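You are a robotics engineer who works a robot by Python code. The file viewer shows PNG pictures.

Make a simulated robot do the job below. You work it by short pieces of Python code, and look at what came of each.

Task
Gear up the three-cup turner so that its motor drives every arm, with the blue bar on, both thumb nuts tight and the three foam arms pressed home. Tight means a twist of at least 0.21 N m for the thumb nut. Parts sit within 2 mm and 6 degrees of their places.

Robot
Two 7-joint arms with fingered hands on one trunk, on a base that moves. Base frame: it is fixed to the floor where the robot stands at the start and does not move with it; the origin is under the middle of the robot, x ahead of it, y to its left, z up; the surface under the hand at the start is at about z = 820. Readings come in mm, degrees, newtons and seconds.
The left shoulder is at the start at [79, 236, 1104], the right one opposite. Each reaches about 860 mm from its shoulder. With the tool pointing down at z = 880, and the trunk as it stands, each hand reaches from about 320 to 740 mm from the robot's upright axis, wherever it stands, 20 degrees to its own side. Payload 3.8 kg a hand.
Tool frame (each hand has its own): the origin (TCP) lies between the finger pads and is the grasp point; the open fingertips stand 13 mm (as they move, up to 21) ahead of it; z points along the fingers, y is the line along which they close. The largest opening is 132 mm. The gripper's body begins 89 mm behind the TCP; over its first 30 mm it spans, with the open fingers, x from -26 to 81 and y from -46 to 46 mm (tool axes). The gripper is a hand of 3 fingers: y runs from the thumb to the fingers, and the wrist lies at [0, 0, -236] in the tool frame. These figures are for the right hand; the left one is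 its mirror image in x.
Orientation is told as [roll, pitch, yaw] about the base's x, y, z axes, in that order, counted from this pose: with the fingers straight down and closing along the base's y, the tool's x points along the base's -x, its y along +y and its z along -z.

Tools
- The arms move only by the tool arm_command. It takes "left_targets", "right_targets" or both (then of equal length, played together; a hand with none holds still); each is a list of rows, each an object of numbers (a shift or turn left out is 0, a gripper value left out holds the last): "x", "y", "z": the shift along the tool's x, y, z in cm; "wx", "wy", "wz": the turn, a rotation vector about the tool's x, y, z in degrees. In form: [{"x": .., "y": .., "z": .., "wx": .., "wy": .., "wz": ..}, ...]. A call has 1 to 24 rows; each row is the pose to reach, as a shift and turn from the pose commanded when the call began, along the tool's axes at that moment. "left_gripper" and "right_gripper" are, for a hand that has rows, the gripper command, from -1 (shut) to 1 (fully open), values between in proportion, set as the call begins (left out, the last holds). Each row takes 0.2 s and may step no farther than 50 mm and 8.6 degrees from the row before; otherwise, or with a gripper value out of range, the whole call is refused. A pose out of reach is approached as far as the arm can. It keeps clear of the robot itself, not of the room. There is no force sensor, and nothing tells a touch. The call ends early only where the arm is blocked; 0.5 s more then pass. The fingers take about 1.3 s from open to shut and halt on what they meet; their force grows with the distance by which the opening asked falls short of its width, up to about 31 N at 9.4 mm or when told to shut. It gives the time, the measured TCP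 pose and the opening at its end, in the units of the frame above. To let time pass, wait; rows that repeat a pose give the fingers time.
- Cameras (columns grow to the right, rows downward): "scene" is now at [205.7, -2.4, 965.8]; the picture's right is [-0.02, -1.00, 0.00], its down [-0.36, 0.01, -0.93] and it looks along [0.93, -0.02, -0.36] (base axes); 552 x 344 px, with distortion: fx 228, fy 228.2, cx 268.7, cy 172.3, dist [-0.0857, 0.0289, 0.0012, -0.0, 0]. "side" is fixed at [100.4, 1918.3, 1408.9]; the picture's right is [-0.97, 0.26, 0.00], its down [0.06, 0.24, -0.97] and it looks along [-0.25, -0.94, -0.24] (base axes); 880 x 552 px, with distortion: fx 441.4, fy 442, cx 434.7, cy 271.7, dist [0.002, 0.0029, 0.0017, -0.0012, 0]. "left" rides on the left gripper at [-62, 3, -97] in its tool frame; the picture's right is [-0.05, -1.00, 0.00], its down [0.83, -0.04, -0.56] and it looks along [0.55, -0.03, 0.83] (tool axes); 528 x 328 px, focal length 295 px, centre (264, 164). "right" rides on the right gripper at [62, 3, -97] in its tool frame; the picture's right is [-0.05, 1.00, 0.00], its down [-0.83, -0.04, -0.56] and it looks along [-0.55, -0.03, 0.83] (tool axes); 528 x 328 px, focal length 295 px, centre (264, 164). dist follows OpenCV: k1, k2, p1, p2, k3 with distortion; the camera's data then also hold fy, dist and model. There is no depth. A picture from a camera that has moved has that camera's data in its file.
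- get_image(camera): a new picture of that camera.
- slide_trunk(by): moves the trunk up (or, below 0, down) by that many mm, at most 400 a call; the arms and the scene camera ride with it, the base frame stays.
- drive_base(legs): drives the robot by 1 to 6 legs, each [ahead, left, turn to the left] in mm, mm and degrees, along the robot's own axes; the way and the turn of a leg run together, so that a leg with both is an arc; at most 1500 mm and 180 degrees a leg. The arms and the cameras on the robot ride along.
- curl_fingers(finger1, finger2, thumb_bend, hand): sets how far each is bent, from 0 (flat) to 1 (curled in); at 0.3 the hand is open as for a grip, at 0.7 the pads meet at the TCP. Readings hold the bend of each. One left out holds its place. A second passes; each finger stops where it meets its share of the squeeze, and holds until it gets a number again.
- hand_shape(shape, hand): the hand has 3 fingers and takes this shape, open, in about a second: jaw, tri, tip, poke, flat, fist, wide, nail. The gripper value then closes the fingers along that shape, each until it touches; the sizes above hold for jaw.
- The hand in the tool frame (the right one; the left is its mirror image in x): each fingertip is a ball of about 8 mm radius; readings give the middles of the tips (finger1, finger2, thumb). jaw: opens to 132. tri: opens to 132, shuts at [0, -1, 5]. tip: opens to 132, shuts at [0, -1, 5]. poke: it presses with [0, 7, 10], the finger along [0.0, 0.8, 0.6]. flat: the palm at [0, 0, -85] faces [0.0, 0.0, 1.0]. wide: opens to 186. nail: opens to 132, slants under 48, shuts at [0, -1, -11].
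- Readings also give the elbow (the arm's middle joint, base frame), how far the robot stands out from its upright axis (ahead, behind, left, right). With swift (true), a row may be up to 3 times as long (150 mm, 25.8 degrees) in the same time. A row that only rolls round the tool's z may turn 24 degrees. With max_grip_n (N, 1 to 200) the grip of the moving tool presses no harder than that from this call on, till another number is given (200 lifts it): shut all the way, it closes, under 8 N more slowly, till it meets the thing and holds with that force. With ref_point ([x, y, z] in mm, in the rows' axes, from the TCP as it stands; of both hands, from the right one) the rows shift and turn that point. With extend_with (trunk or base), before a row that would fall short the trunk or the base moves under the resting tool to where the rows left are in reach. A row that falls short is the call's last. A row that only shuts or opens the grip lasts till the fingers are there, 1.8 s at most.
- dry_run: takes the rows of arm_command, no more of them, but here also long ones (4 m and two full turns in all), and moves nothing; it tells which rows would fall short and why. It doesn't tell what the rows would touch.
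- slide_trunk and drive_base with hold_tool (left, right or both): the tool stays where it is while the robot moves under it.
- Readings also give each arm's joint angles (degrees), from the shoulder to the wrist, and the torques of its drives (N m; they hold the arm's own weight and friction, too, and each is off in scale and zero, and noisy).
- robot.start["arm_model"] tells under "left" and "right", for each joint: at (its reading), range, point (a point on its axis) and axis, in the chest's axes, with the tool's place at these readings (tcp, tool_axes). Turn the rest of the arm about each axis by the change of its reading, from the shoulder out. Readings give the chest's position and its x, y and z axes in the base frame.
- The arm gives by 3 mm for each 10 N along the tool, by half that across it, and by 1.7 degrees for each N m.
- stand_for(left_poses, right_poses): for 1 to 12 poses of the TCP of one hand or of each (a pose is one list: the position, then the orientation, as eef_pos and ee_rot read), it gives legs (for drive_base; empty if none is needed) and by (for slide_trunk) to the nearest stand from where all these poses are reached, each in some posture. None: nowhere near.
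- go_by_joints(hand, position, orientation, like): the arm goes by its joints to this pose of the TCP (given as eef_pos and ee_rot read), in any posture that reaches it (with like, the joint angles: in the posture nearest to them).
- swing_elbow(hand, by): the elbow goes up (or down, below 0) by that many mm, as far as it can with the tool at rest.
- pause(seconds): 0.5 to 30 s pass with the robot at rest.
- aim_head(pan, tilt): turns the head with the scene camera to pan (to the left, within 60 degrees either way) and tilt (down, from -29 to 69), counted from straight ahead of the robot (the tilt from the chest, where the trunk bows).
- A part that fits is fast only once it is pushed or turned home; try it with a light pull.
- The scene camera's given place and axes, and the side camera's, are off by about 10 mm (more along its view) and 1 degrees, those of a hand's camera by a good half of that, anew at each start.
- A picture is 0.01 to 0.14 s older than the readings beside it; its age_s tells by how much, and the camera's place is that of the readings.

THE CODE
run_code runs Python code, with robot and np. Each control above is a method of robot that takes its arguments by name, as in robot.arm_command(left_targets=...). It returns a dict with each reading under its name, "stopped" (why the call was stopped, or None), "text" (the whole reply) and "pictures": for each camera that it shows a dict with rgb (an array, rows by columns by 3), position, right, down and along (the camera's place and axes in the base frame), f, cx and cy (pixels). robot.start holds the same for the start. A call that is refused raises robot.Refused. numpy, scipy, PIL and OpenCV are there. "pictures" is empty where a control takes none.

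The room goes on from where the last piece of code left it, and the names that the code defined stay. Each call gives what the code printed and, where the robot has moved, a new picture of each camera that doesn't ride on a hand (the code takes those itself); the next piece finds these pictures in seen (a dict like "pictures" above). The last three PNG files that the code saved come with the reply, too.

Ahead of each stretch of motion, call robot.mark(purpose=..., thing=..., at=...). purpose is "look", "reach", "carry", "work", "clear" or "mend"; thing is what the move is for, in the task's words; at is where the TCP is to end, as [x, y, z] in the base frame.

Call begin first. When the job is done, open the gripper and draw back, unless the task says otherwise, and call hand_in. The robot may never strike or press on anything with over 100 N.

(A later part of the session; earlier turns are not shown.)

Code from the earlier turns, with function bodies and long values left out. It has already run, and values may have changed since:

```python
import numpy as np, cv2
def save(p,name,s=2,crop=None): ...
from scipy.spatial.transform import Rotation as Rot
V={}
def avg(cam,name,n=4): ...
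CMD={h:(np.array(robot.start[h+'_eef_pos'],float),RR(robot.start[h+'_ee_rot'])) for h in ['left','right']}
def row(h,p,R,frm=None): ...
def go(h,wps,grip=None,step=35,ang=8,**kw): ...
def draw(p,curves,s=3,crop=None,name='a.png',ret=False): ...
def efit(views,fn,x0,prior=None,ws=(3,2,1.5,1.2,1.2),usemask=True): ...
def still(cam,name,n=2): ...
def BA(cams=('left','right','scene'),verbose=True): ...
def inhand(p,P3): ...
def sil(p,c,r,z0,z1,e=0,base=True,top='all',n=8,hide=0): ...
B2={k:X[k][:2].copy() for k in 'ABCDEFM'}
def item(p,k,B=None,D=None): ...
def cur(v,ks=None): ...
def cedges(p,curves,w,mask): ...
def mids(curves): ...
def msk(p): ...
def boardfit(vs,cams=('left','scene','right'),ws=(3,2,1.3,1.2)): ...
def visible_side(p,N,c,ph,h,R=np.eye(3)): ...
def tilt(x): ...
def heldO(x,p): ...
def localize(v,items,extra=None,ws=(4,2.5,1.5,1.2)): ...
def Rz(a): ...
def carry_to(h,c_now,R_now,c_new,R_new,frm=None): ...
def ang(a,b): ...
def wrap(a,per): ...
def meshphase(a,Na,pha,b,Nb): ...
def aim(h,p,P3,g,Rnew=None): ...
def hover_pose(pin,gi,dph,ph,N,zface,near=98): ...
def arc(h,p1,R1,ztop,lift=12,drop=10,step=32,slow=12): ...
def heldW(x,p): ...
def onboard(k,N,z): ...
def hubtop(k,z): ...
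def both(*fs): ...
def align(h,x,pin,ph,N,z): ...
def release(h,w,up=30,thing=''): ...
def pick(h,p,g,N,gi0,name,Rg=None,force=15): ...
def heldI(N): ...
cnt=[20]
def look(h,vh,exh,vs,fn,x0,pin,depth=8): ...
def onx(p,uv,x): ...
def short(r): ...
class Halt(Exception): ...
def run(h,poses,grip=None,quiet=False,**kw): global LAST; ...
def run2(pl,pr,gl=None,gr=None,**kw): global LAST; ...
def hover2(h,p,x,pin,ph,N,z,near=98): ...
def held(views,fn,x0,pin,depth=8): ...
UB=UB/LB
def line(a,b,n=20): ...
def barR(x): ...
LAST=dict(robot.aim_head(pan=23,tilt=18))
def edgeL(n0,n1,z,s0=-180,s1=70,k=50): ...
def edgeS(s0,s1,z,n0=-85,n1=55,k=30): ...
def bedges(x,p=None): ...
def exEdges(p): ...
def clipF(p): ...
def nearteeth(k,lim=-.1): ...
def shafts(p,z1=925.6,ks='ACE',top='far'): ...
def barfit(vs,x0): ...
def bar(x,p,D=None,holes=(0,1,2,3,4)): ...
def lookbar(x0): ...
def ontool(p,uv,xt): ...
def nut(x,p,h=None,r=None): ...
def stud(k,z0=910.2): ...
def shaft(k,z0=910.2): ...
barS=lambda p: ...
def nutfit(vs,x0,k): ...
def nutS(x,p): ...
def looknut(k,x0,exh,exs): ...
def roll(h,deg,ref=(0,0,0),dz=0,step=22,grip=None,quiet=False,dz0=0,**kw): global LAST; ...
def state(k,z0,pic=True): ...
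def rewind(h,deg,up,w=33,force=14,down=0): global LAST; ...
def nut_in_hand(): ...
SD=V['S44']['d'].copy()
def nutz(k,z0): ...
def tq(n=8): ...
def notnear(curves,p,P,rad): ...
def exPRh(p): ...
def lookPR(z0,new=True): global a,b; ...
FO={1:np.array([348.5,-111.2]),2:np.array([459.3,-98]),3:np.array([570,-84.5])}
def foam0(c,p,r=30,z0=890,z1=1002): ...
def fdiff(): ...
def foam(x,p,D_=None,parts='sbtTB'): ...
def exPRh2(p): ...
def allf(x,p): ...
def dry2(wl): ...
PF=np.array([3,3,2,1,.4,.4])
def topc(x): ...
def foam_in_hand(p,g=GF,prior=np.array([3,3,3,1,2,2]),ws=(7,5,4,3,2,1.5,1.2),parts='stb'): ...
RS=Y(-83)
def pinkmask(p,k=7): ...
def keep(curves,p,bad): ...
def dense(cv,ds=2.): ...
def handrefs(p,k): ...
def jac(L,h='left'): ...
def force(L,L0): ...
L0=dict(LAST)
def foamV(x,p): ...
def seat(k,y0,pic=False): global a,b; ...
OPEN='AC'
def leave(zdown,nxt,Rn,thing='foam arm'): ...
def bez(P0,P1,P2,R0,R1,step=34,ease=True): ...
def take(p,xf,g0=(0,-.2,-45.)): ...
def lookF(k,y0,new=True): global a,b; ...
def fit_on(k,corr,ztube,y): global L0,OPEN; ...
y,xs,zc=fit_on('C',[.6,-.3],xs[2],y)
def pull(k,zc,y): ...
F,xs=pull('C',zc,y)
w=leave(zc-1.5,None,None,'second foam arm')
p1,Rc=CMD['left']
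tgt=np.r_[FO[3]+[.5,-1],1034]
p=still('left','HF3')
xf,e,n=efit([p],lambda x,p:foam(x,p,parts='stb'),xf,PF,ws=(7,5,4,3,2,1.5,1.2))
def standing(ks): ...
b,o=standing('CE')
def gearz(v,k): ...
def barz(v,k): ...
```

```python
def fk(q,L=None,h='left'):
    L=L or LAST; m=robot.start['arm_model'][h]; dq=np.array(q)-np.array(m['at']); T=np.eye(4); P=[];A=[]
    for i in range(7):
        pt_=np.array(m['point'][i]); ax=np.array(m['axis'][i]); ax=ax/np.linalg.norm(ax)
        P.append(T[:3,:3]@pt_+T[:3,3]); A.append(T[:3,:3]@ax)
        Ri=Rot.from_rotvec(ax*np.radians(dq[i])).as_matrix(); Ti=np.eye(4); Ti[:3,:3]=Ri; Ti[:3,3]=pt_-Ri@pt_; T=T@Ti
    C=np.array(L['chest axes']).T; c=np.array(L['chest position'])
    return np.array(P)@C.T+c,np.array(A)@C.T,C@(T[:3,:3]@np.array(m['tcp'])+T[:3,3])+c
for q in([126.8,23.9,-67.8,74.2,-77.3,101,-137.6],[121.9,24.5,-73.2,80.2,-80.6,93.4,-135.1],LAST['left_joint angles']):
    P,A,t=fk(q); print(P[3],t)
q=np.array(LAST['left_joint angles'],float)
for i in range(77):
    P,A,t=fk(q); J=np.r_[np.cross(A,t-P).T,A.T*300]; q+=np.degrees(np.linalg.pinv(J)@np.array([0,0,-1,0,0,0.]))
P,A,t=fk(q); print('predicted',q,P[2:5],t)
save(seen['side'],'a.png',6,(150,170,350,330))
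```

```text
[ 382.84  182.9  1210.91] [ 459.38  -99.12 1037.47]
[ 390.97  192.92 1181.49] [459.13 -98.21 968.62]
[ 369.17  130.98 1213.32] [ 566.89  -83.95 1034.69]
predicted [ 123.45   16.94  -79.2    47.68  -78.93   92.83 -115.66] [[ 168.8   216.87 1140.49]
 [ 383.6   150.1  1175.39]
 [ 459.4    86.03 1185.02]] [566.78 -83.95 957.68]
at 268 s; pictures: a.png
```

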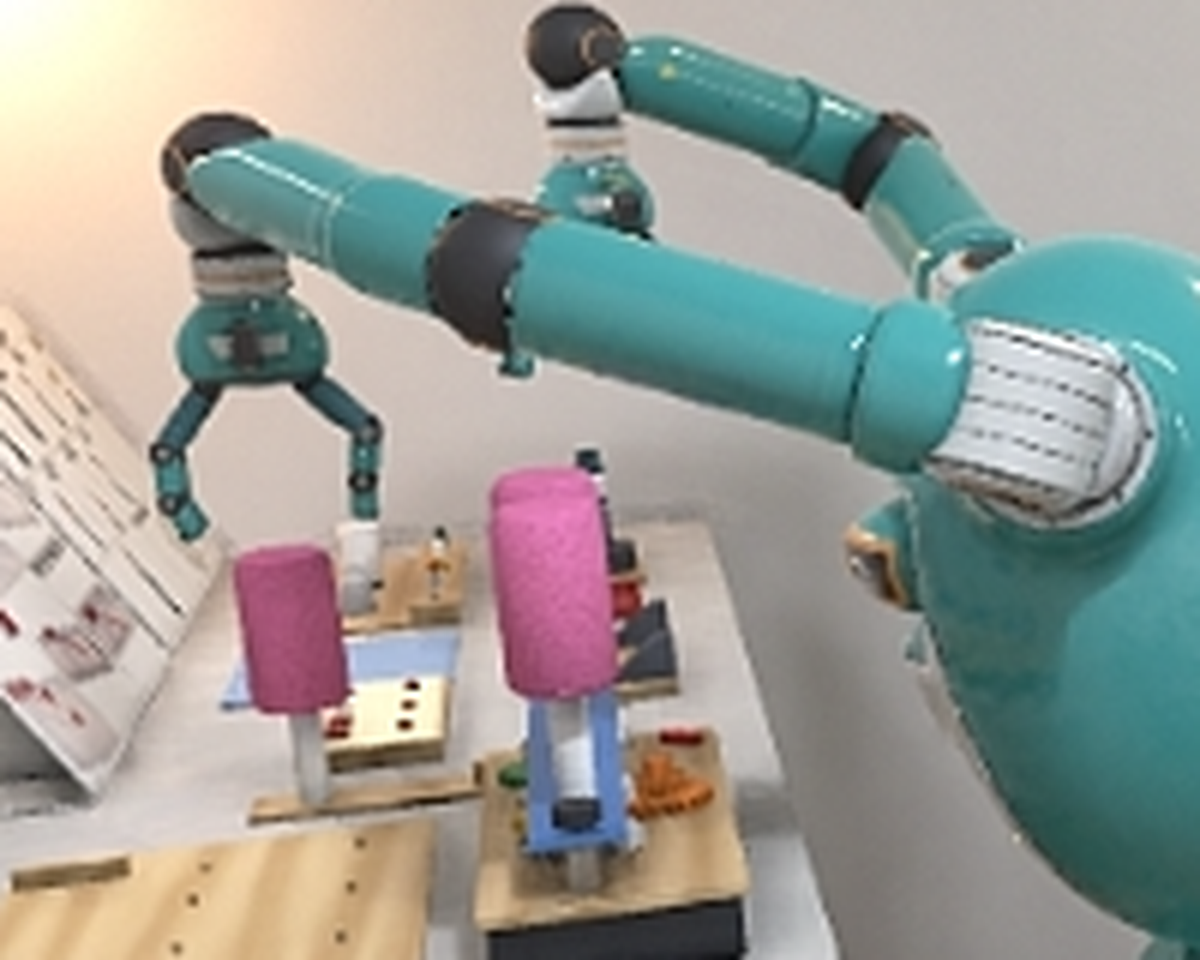

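```python
y,x=take(V['HF3'],xf)
print(LAST['left_elbow'])
```

```text
[569.71 -84.42 957.59]
foam in hand: top [  0.35  -0.17 -46.78] tilt [-0.36 -0.46] tube end [ -1.09   0.97 131.98] 0.27 124 | world [570.57 -85.49 826.65   0.    -0.46  -0.02]
left t 271.2 pos [569.9, -82.3, 957.7] rot [-0.3, 0.0, -83.0] cmd [569.71 -84.42 957.59] [  0.   0. -83.] w 54.3 stopped None
  tips [[-11.6, 34.4, 5.3], [12.7, 34.1, 5.2], [-0.5, -36.9, 4.2]] q [123.4, 16.8, -79.1, 47.3, -79.2, 92.8, -115.9] tau [17.29, 5.53, 6.43, 0.25, -0.14, 0.02, -0.07] chest [29.1, -0.5, 1110.6]
foam in hand: top [ -0.63  -0.94 -47.03] tilt [-0.76 -0.18] tube end [ -1.2    1.44 131.73] 0.21 114 | world [571.3  -85.36 826.67   0.    -0.16  -0.37]
[383.5, 150.8, 1176.0]
at 271 s; pictures: scene, side, a.png
```

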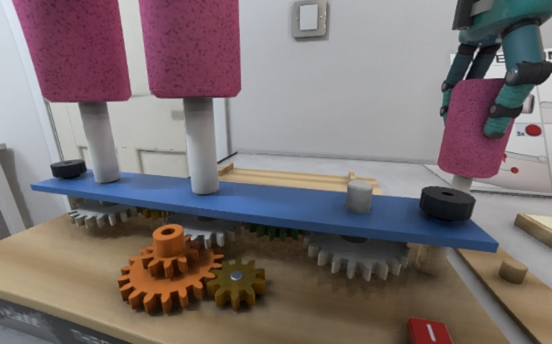

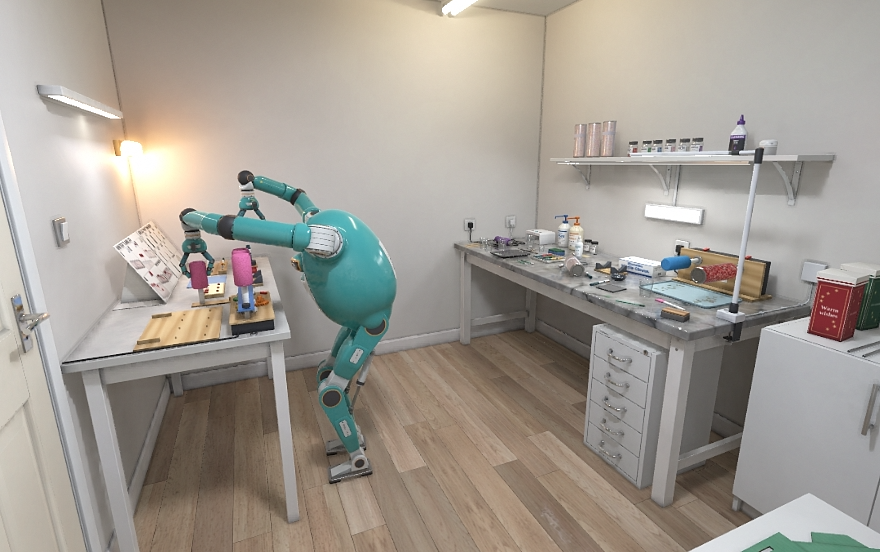

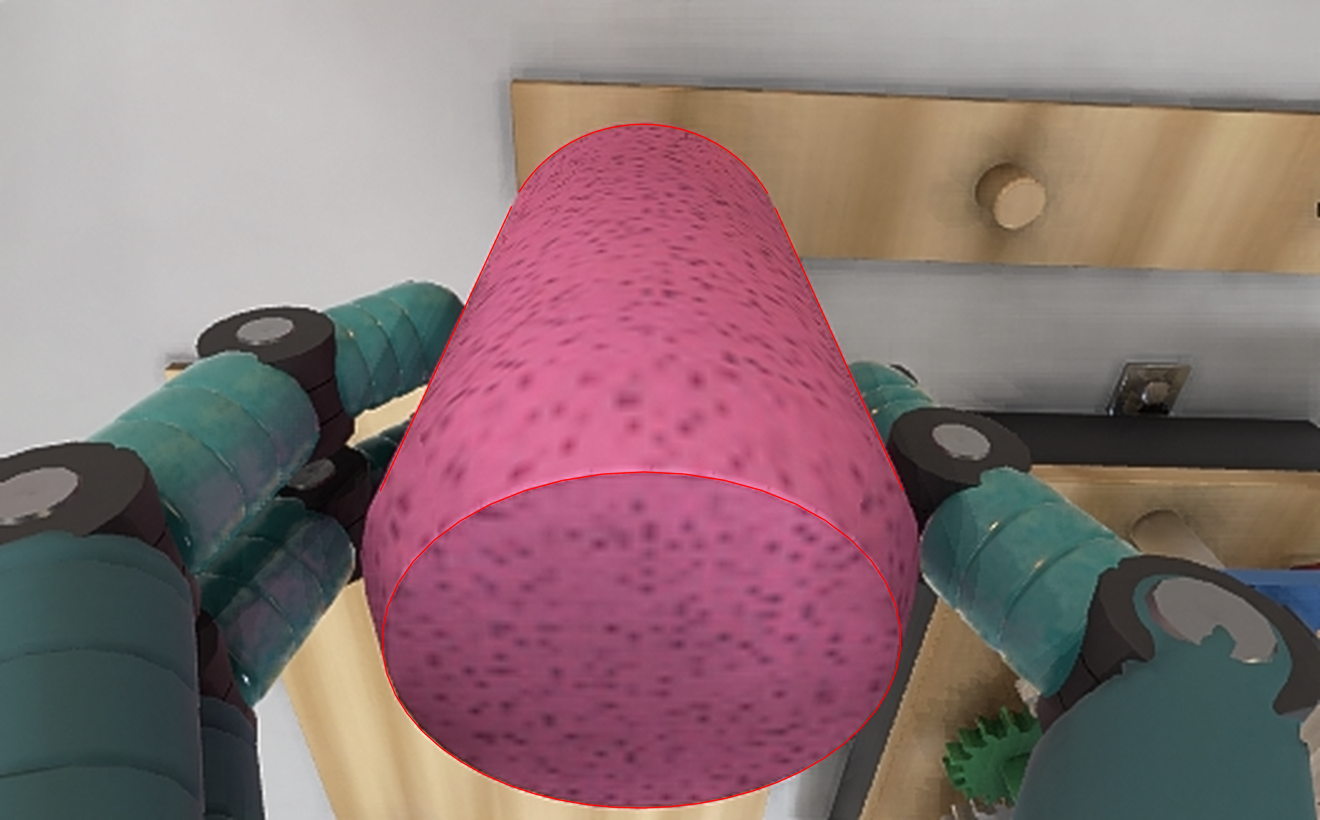

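```python
pt=np.r_[B2['A']+[1.0,-2.0],934]-RS@np.array([-1.0,1.4,131.8])-[0,0,1]
ps=arc('left',pt,RS,1084,lift=22,drop=8,step=32,slow=11)
r=robot.dry_run(left_targets=[row('left',*q) for q in ps]); print(r['text'][:200]); assert r['text'].startswith('every')
robot.mark(purpose='carry',thing='third foam arm',at=[*B2['A'],1045])
run('left',ps)
y,xs,off=lookF('A',y)
```

```text
every row is in reach
left fingertips at the last pose, as now bent (base frame): [[410.0, 36.0, 1062.0], [407.0, 60.0, 1061.0], [338.0, 39.0, 1063.0]]
left t 274.5 pos [374.6, 43.7, 1067.3] rot [-0.4, 0.2, -82.8] cmd [ 374.57   42.22 1064.8 ] [  0.   0. -83.] w 53.9 stopped None
  tips [[-11.6, 34.4, 5.3], [12.2, 33.2, 5.8], [-0.5, -36.9, 4.2]] q [130.8, 53.5, -69.4, 111.8, -62.1, 96.4, -82.3] tau [12.6, 3.49, 8.08, -0.97, -0.06, 0.03, -0.06] chest [30.8, -0.0, 1107.5]
S131 d [ 0.41 -0.56  0.08 -0.01  0.03  0.14] res 0.26 1074
H131 d [-1.21  0.44 -0.32  0.04  0.11  0.02] res 0.14 63
foam in hand: top [ -1.32  -1.02 -47.22] tilt [-0.81  0.15] tube end [ -0.85   1.51 131.53] 0.24 113 | world [374.93  43.51 934.92   0.     0.25  -0.43]
scene only [372.44  44.61 934.42  -0.     0.66   0.11] 0.21 61
shaft [0.04 0.12] 0.12 18
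scene lateral 1.07 hand across -0.14 -> offset [-0.28  1.07] | scene [-2.64  1.21] hand [-0.15  0.11] z 934.4
at 274 s; pictures: scene, side, a.png, b.png
```

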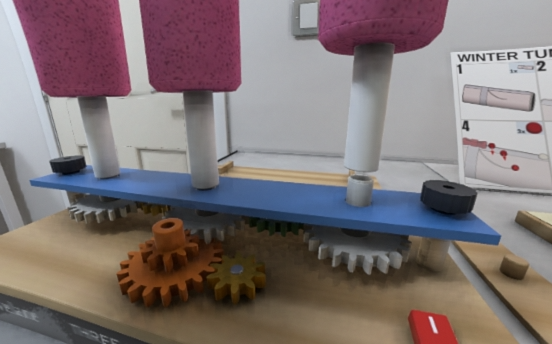

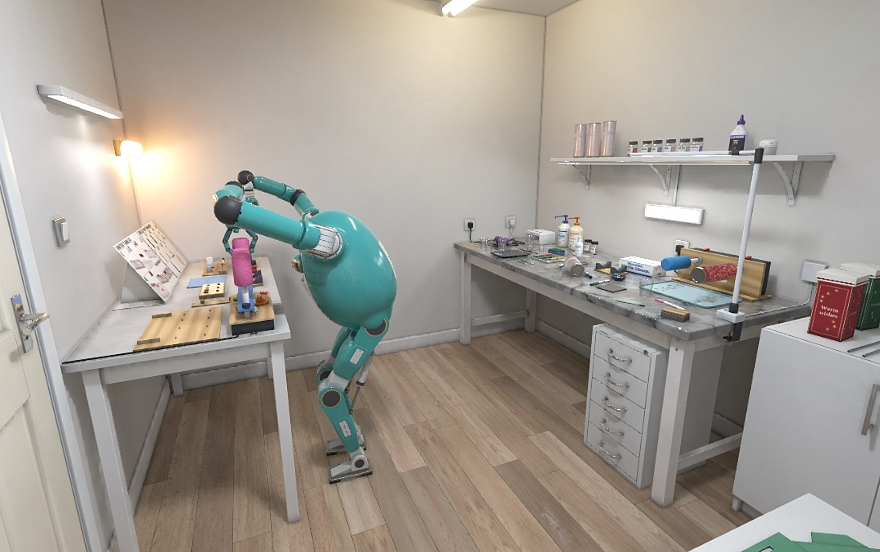

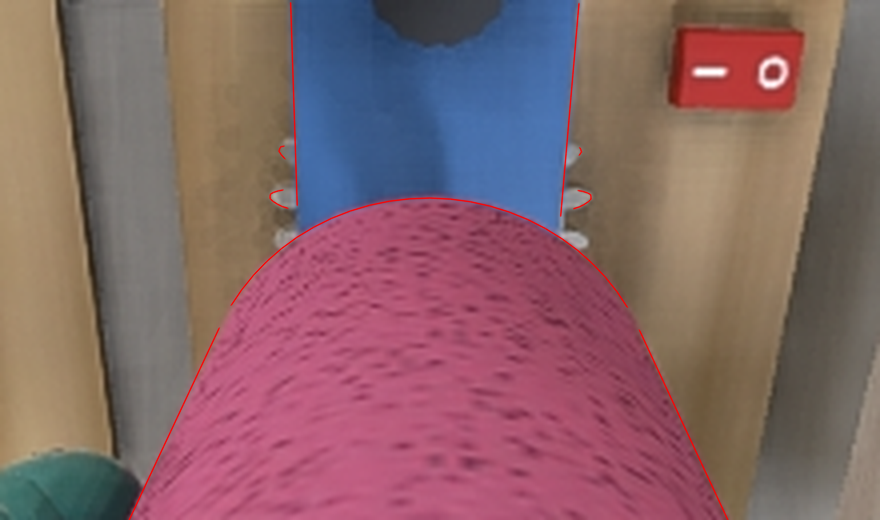

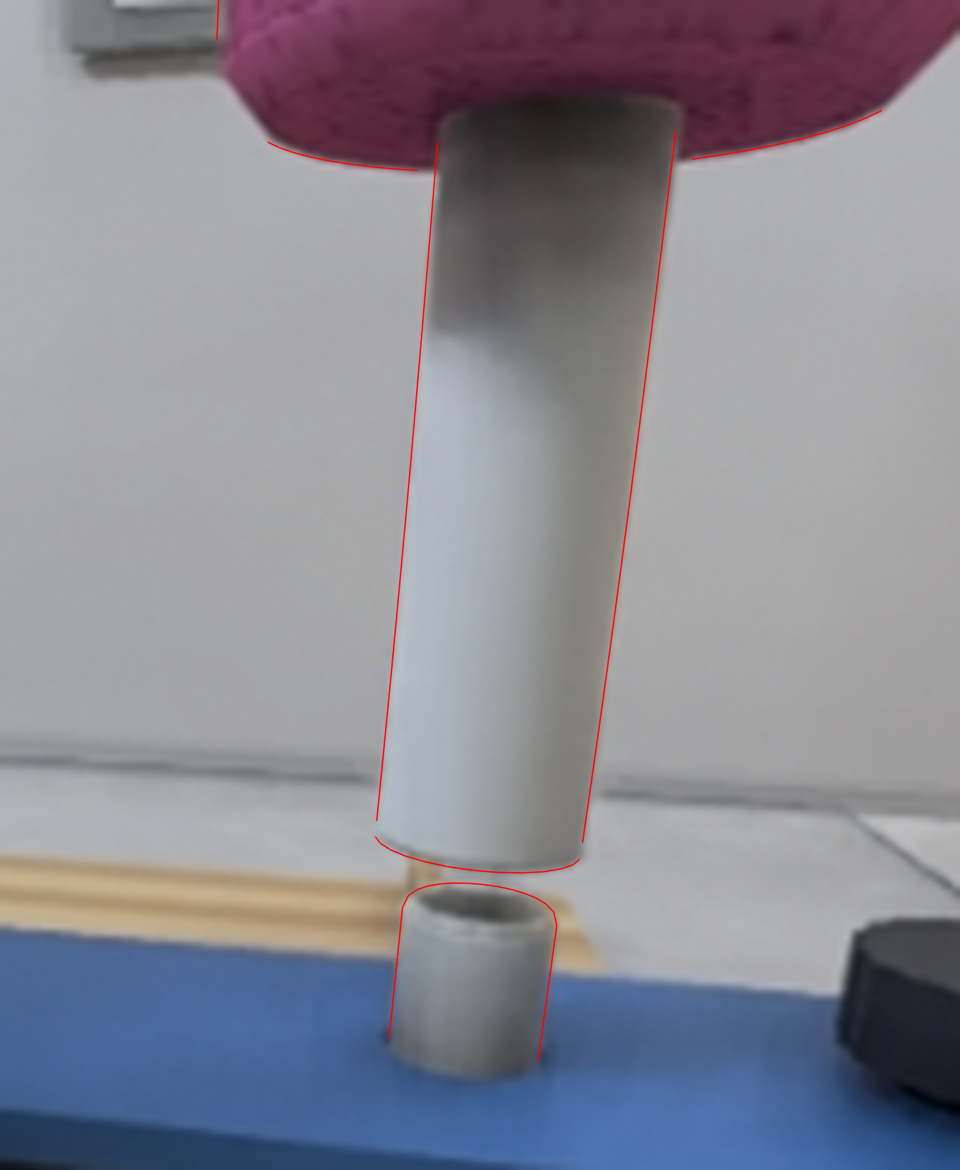

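```python
y,xs,zc=fit_on('A',[.2,-.6],934.6,y)
bpA=b
print(gearz(b,'A'))
assert xs[2]<913.2
F,xs=pull('A',zc,y)
print(gearz(b,'A'))
save(V[bpA],'a.png',8,(290,160,430,290)); save(V[b],'c.png',8,(290,160,430,290))
```

```text
entered? force [ 0.81 -1.43 -2.69] [376.0, 43.1, 1052.7]
S132 d [ 0.35 -0.48  0.15 -0.02  0.04  0.15] res 0.27 1033
foam in hand: top [ -1.38  -1.   -47.23] tilt [-0.81  0.21] tube end [ -0.73   1.52 131.52] 0.26 116 | world [375.98  41.64 920.73   0.     0.21  -0.52]
scene [373.72  43.58 921.11   0.     0.84   0.5 ] 0.17 72
pressed: force [  0.49  -1.39 -24.14] [374.2, 43.1, 1044.1] 1042.85
S133 d [ 0.41 -0.53  0.19 -0.03  0.06  0.17] res 0.29 1037
foam in hand: top [ -1.89  -0.31 -48.52] tilt [-0.44  0.75] tube end [  0.47   1.06 130.23] 0.23 111 | world [376.46  42.   913.29   0.     0.45  -0.4 ]
scene [374.29  43.14 912.82   0.     0.95   0.38] 0.12 78
(np.float64(-0.24), 224)
pull: force [-0.04 -0.56  5.89] [376.2, 44.9, 1046.1]
S134 d [ 0.09 -0.21 -0.19  0.02 -0.    0.  ] res 0.31 1024
foam in hand: top [ -0.82  -0.13 -46.9 ] tilt [-0.45 -0.43] tube end [ -2.15   1.28 131.86] 0.29 114 | world [377.38  41.34 913.82   0.    -0.32  -0.28]
scene [373.99  43.49 913.53  -0.     0.28   0.66] 0.14 76
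(np.float64(0.49), 203)
at 279 s; pictures: scene, side, b.png, a.png, c.png
```

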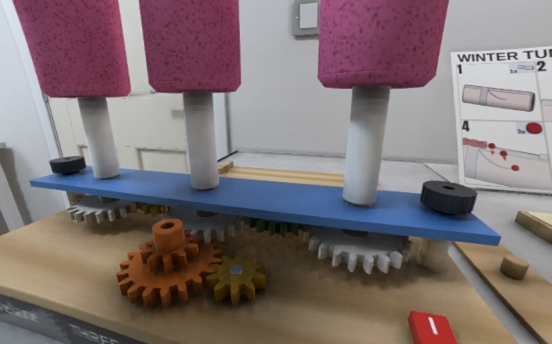

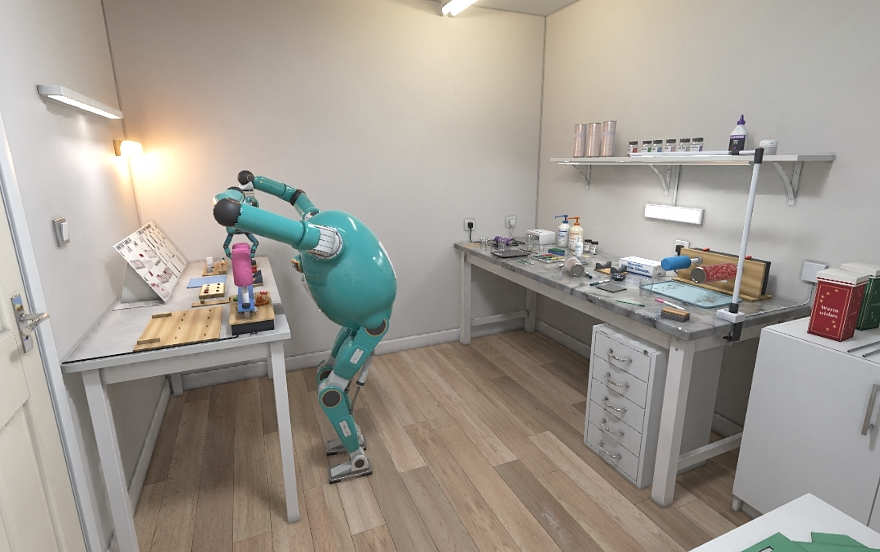

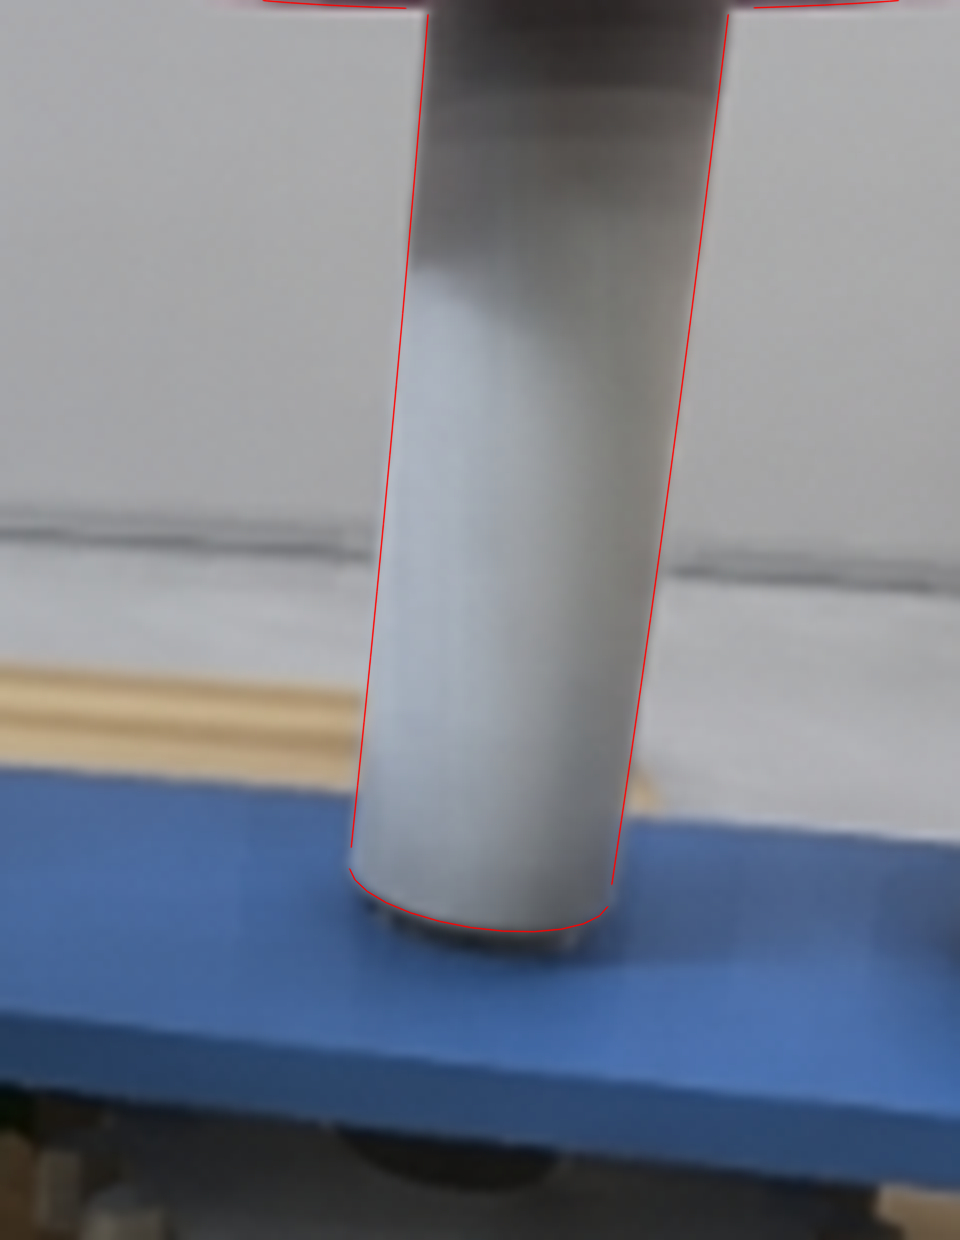

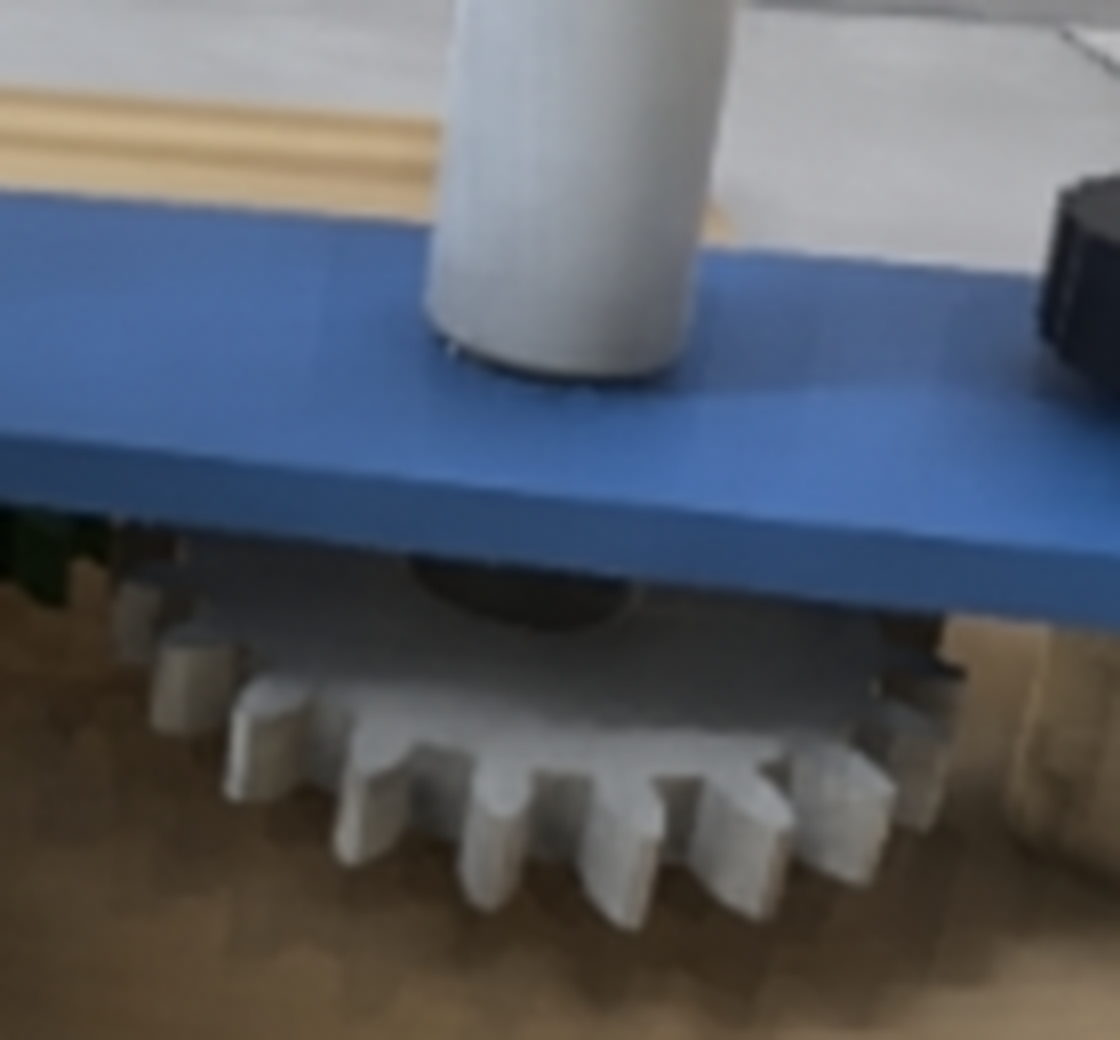

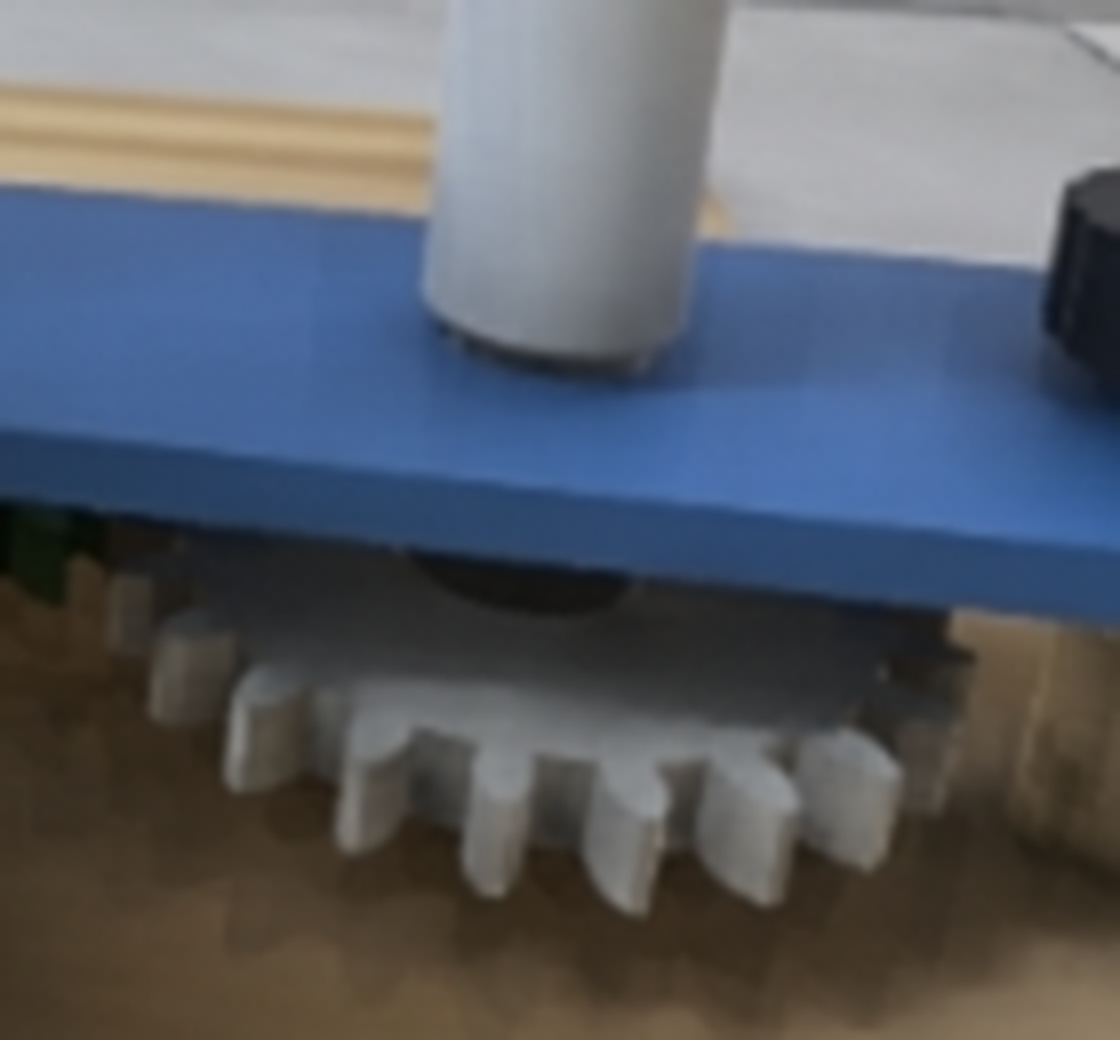

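```python
w=leave(zc-1.5,None,None,'third foam arm')
p0,Rc=CMD['left']; u=-Rc[:,0]
w+=[(p0+u*94+[0,0,22],Rc),(p0+u*116+[0,0,42],Rc),(p0+u*126+[0,0,56],Rc)]
robot.mark(purpose='clear',thing='third foam arm',at=w[-1][0].tolist())
run('left',w)
b,o=standing('ACE')
for k in 'ACE': print(k,'gear z',gearz(b,k),'bar z',barz(b,k))
for k in('PL','PR'):
    x,e,n=efit([V[b]],nutS,[*B2[k],924.8,0,0,0],np.array([.3,.3,5,1,1,1]),ws=(3,2,1.5,1.2)); print(k,x,round(e,2),n)
save(V[b],'a.png',3); p=still('left','HEnd'); save(p,'b.png',2.5); p=still('right','REnd'); save(p,'c.png',2.5)
```

```text
open 84.0
left t 283.0 pos [389.9, -80.5, 1097.4] rot [-0.4, 0.1, -82.9] cmd [ 390.12  -83.44 1097.35] [  0.   0. -83.] w 84.1 stopped None
  tips [[-12.1, 51.9, 4.3], [12.0, 51.5, 4.3], [0.5, -53.2, 4.3]] q [138.0, 31.6, -71.1, 86.9, -63.0, 98.8, -83.5] tau [13.49, 5.55, 7.79, -1.02, -0.19, -0.03, -0.03] chest [30.5, -0.4, 1109.4]
S135 d [ 0.38 -0.65  0.2  -0.01  0.07  0.14] res 0.28 1024
A [-0.22  0.08] [912.64   0.     0.02   0.39] 0.13 78
C [-0.17 -0.11] [912.76  -0.    -0.09   0.49] 0.14 84
E [-0.35  0.04] [912.72  -0.     0.17  -0.02] 0.14 89
A gear z (np.float64(-0.07), 211) bar z (np.float64(-0.14), 108)
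C gear z (np.float64(-0.11), 165) bar z (np.float64(0.02), 112)
E gear z (np.float64(-0.22), 187) bar z (np.float64(0.14), 113)
PL [340.66 311.18 924.96   0.     0.07   0.2 ] 0.21 108
PR [381.56  -7.93 925.14  -0.    -0.12   0.28] 0.18 103
at 283 s; pictures: scene, side, a.png, b.png, c.png
```

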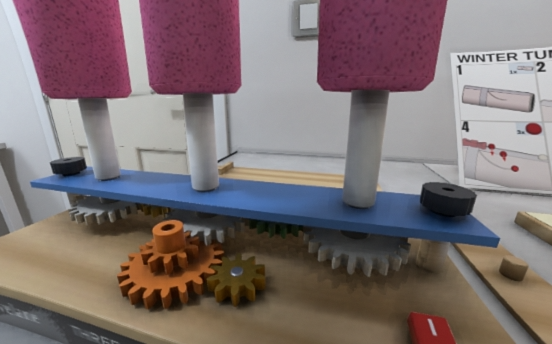

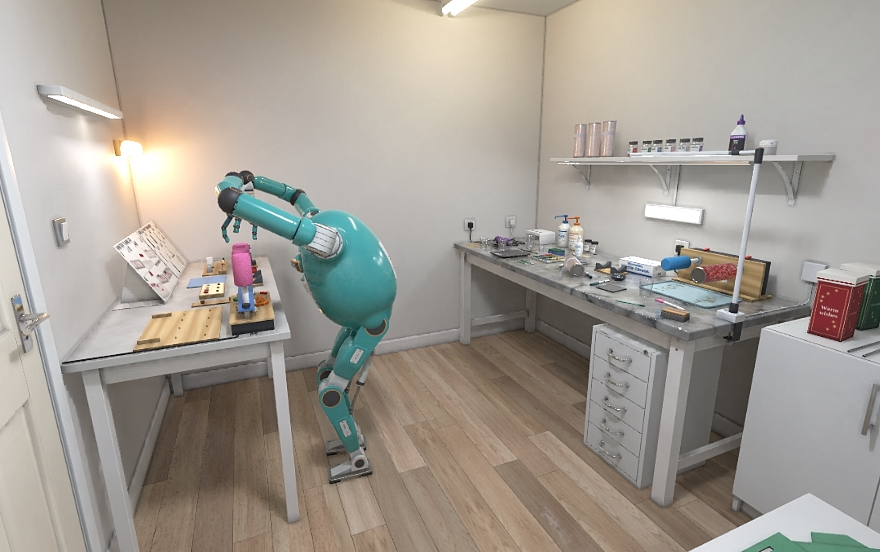

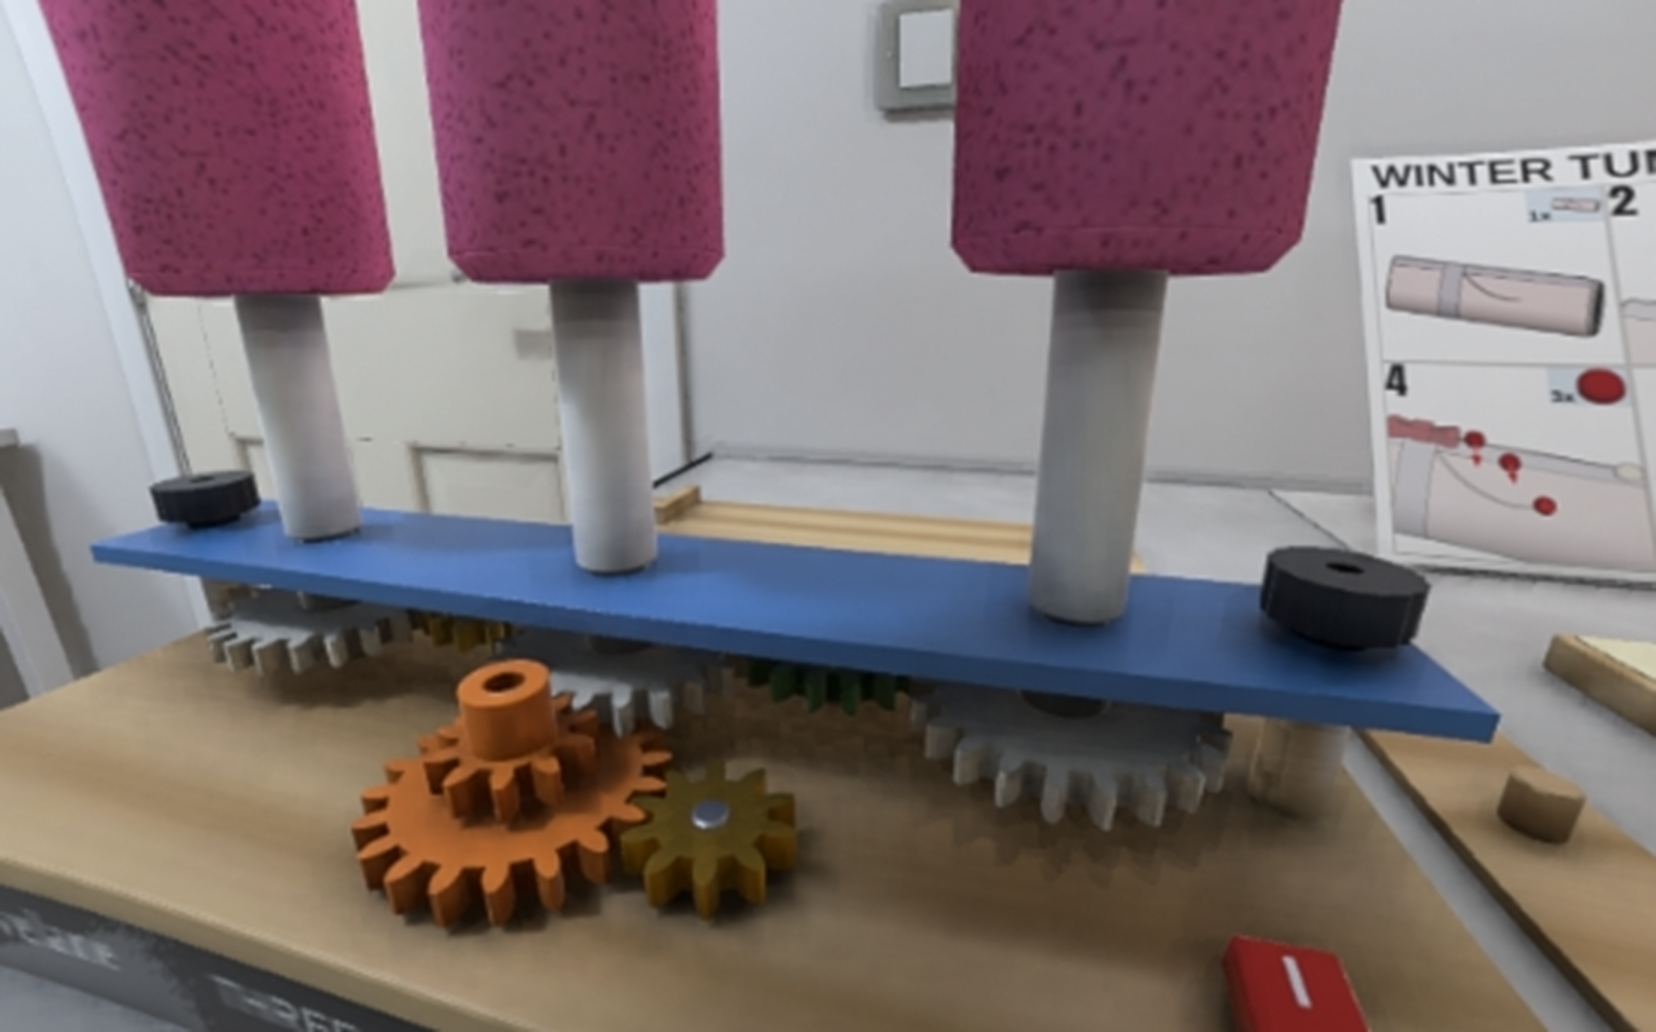

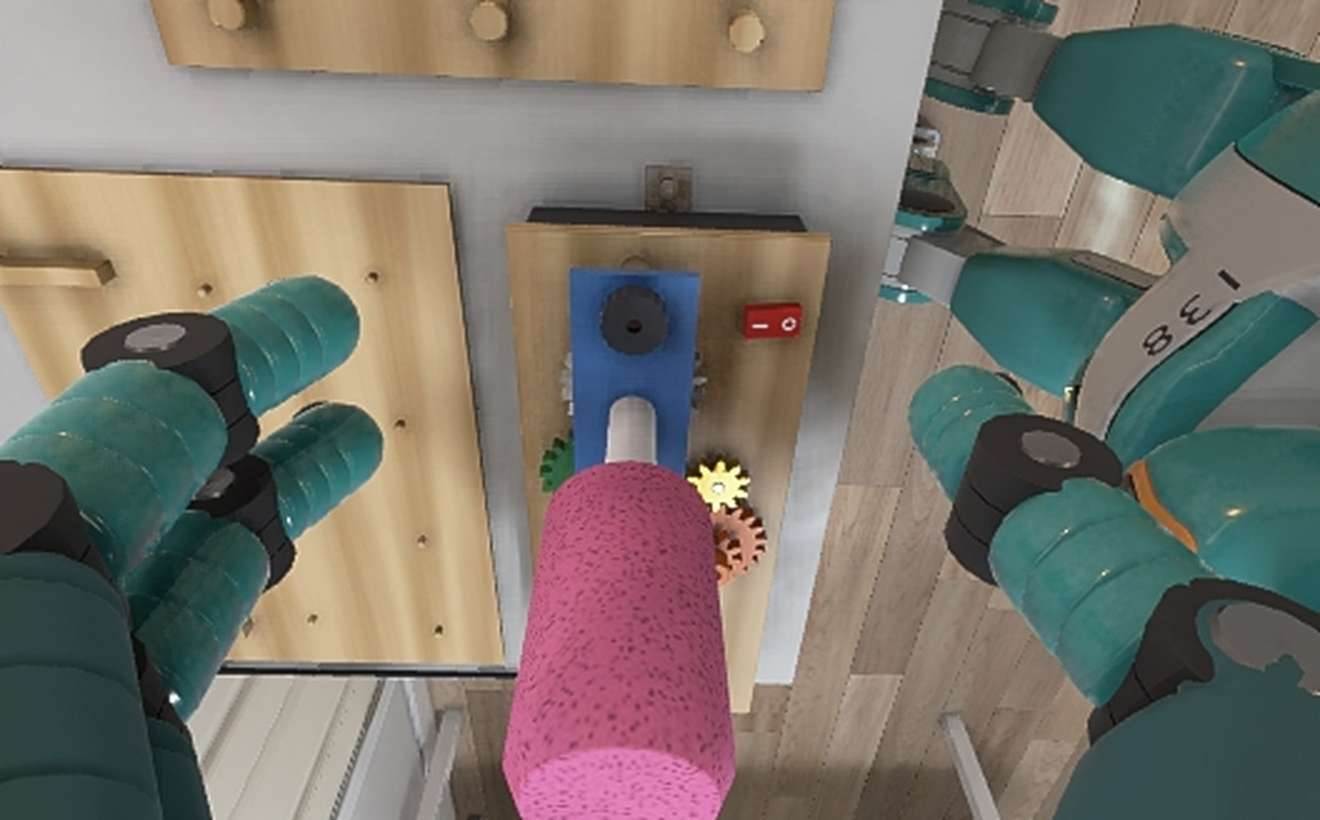

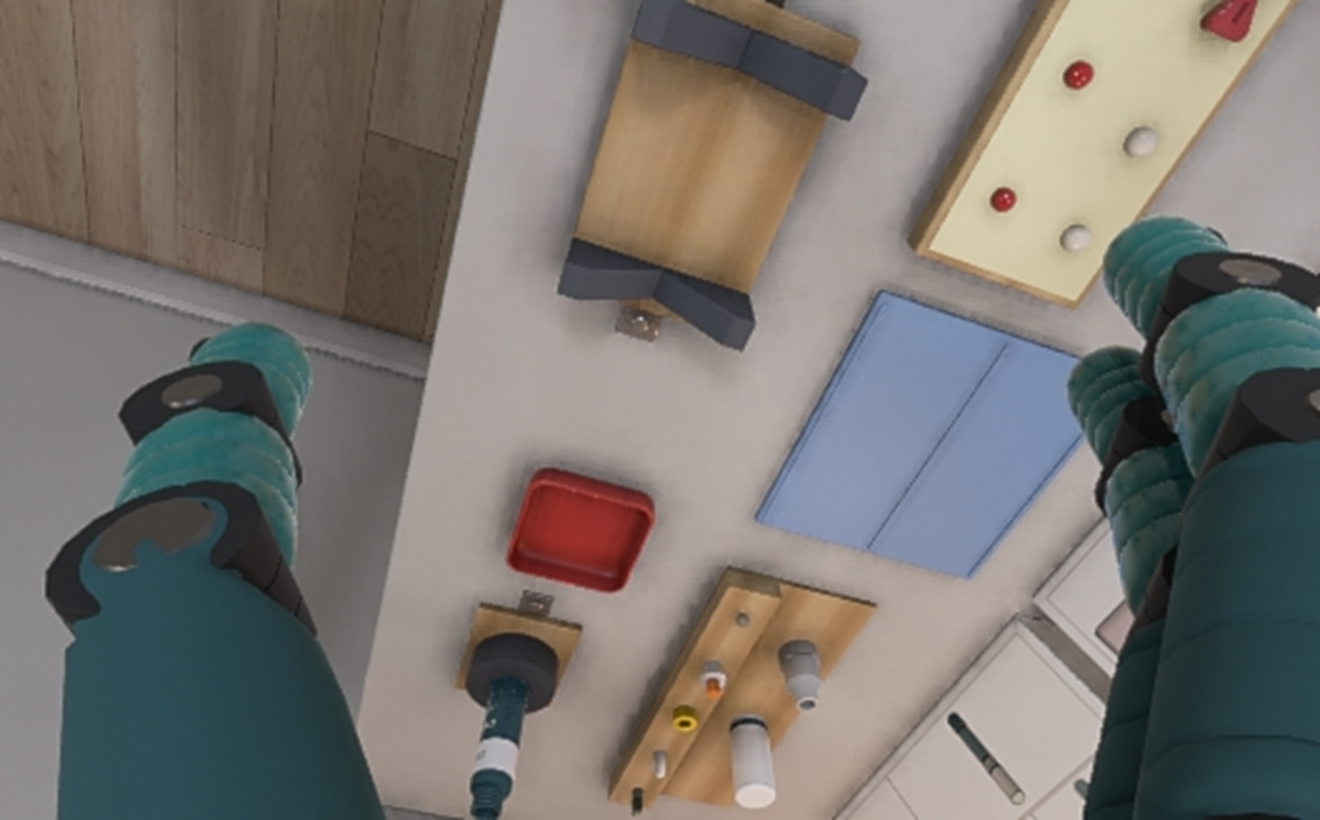

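Request:
hand_in()

```text
Handed in.
```

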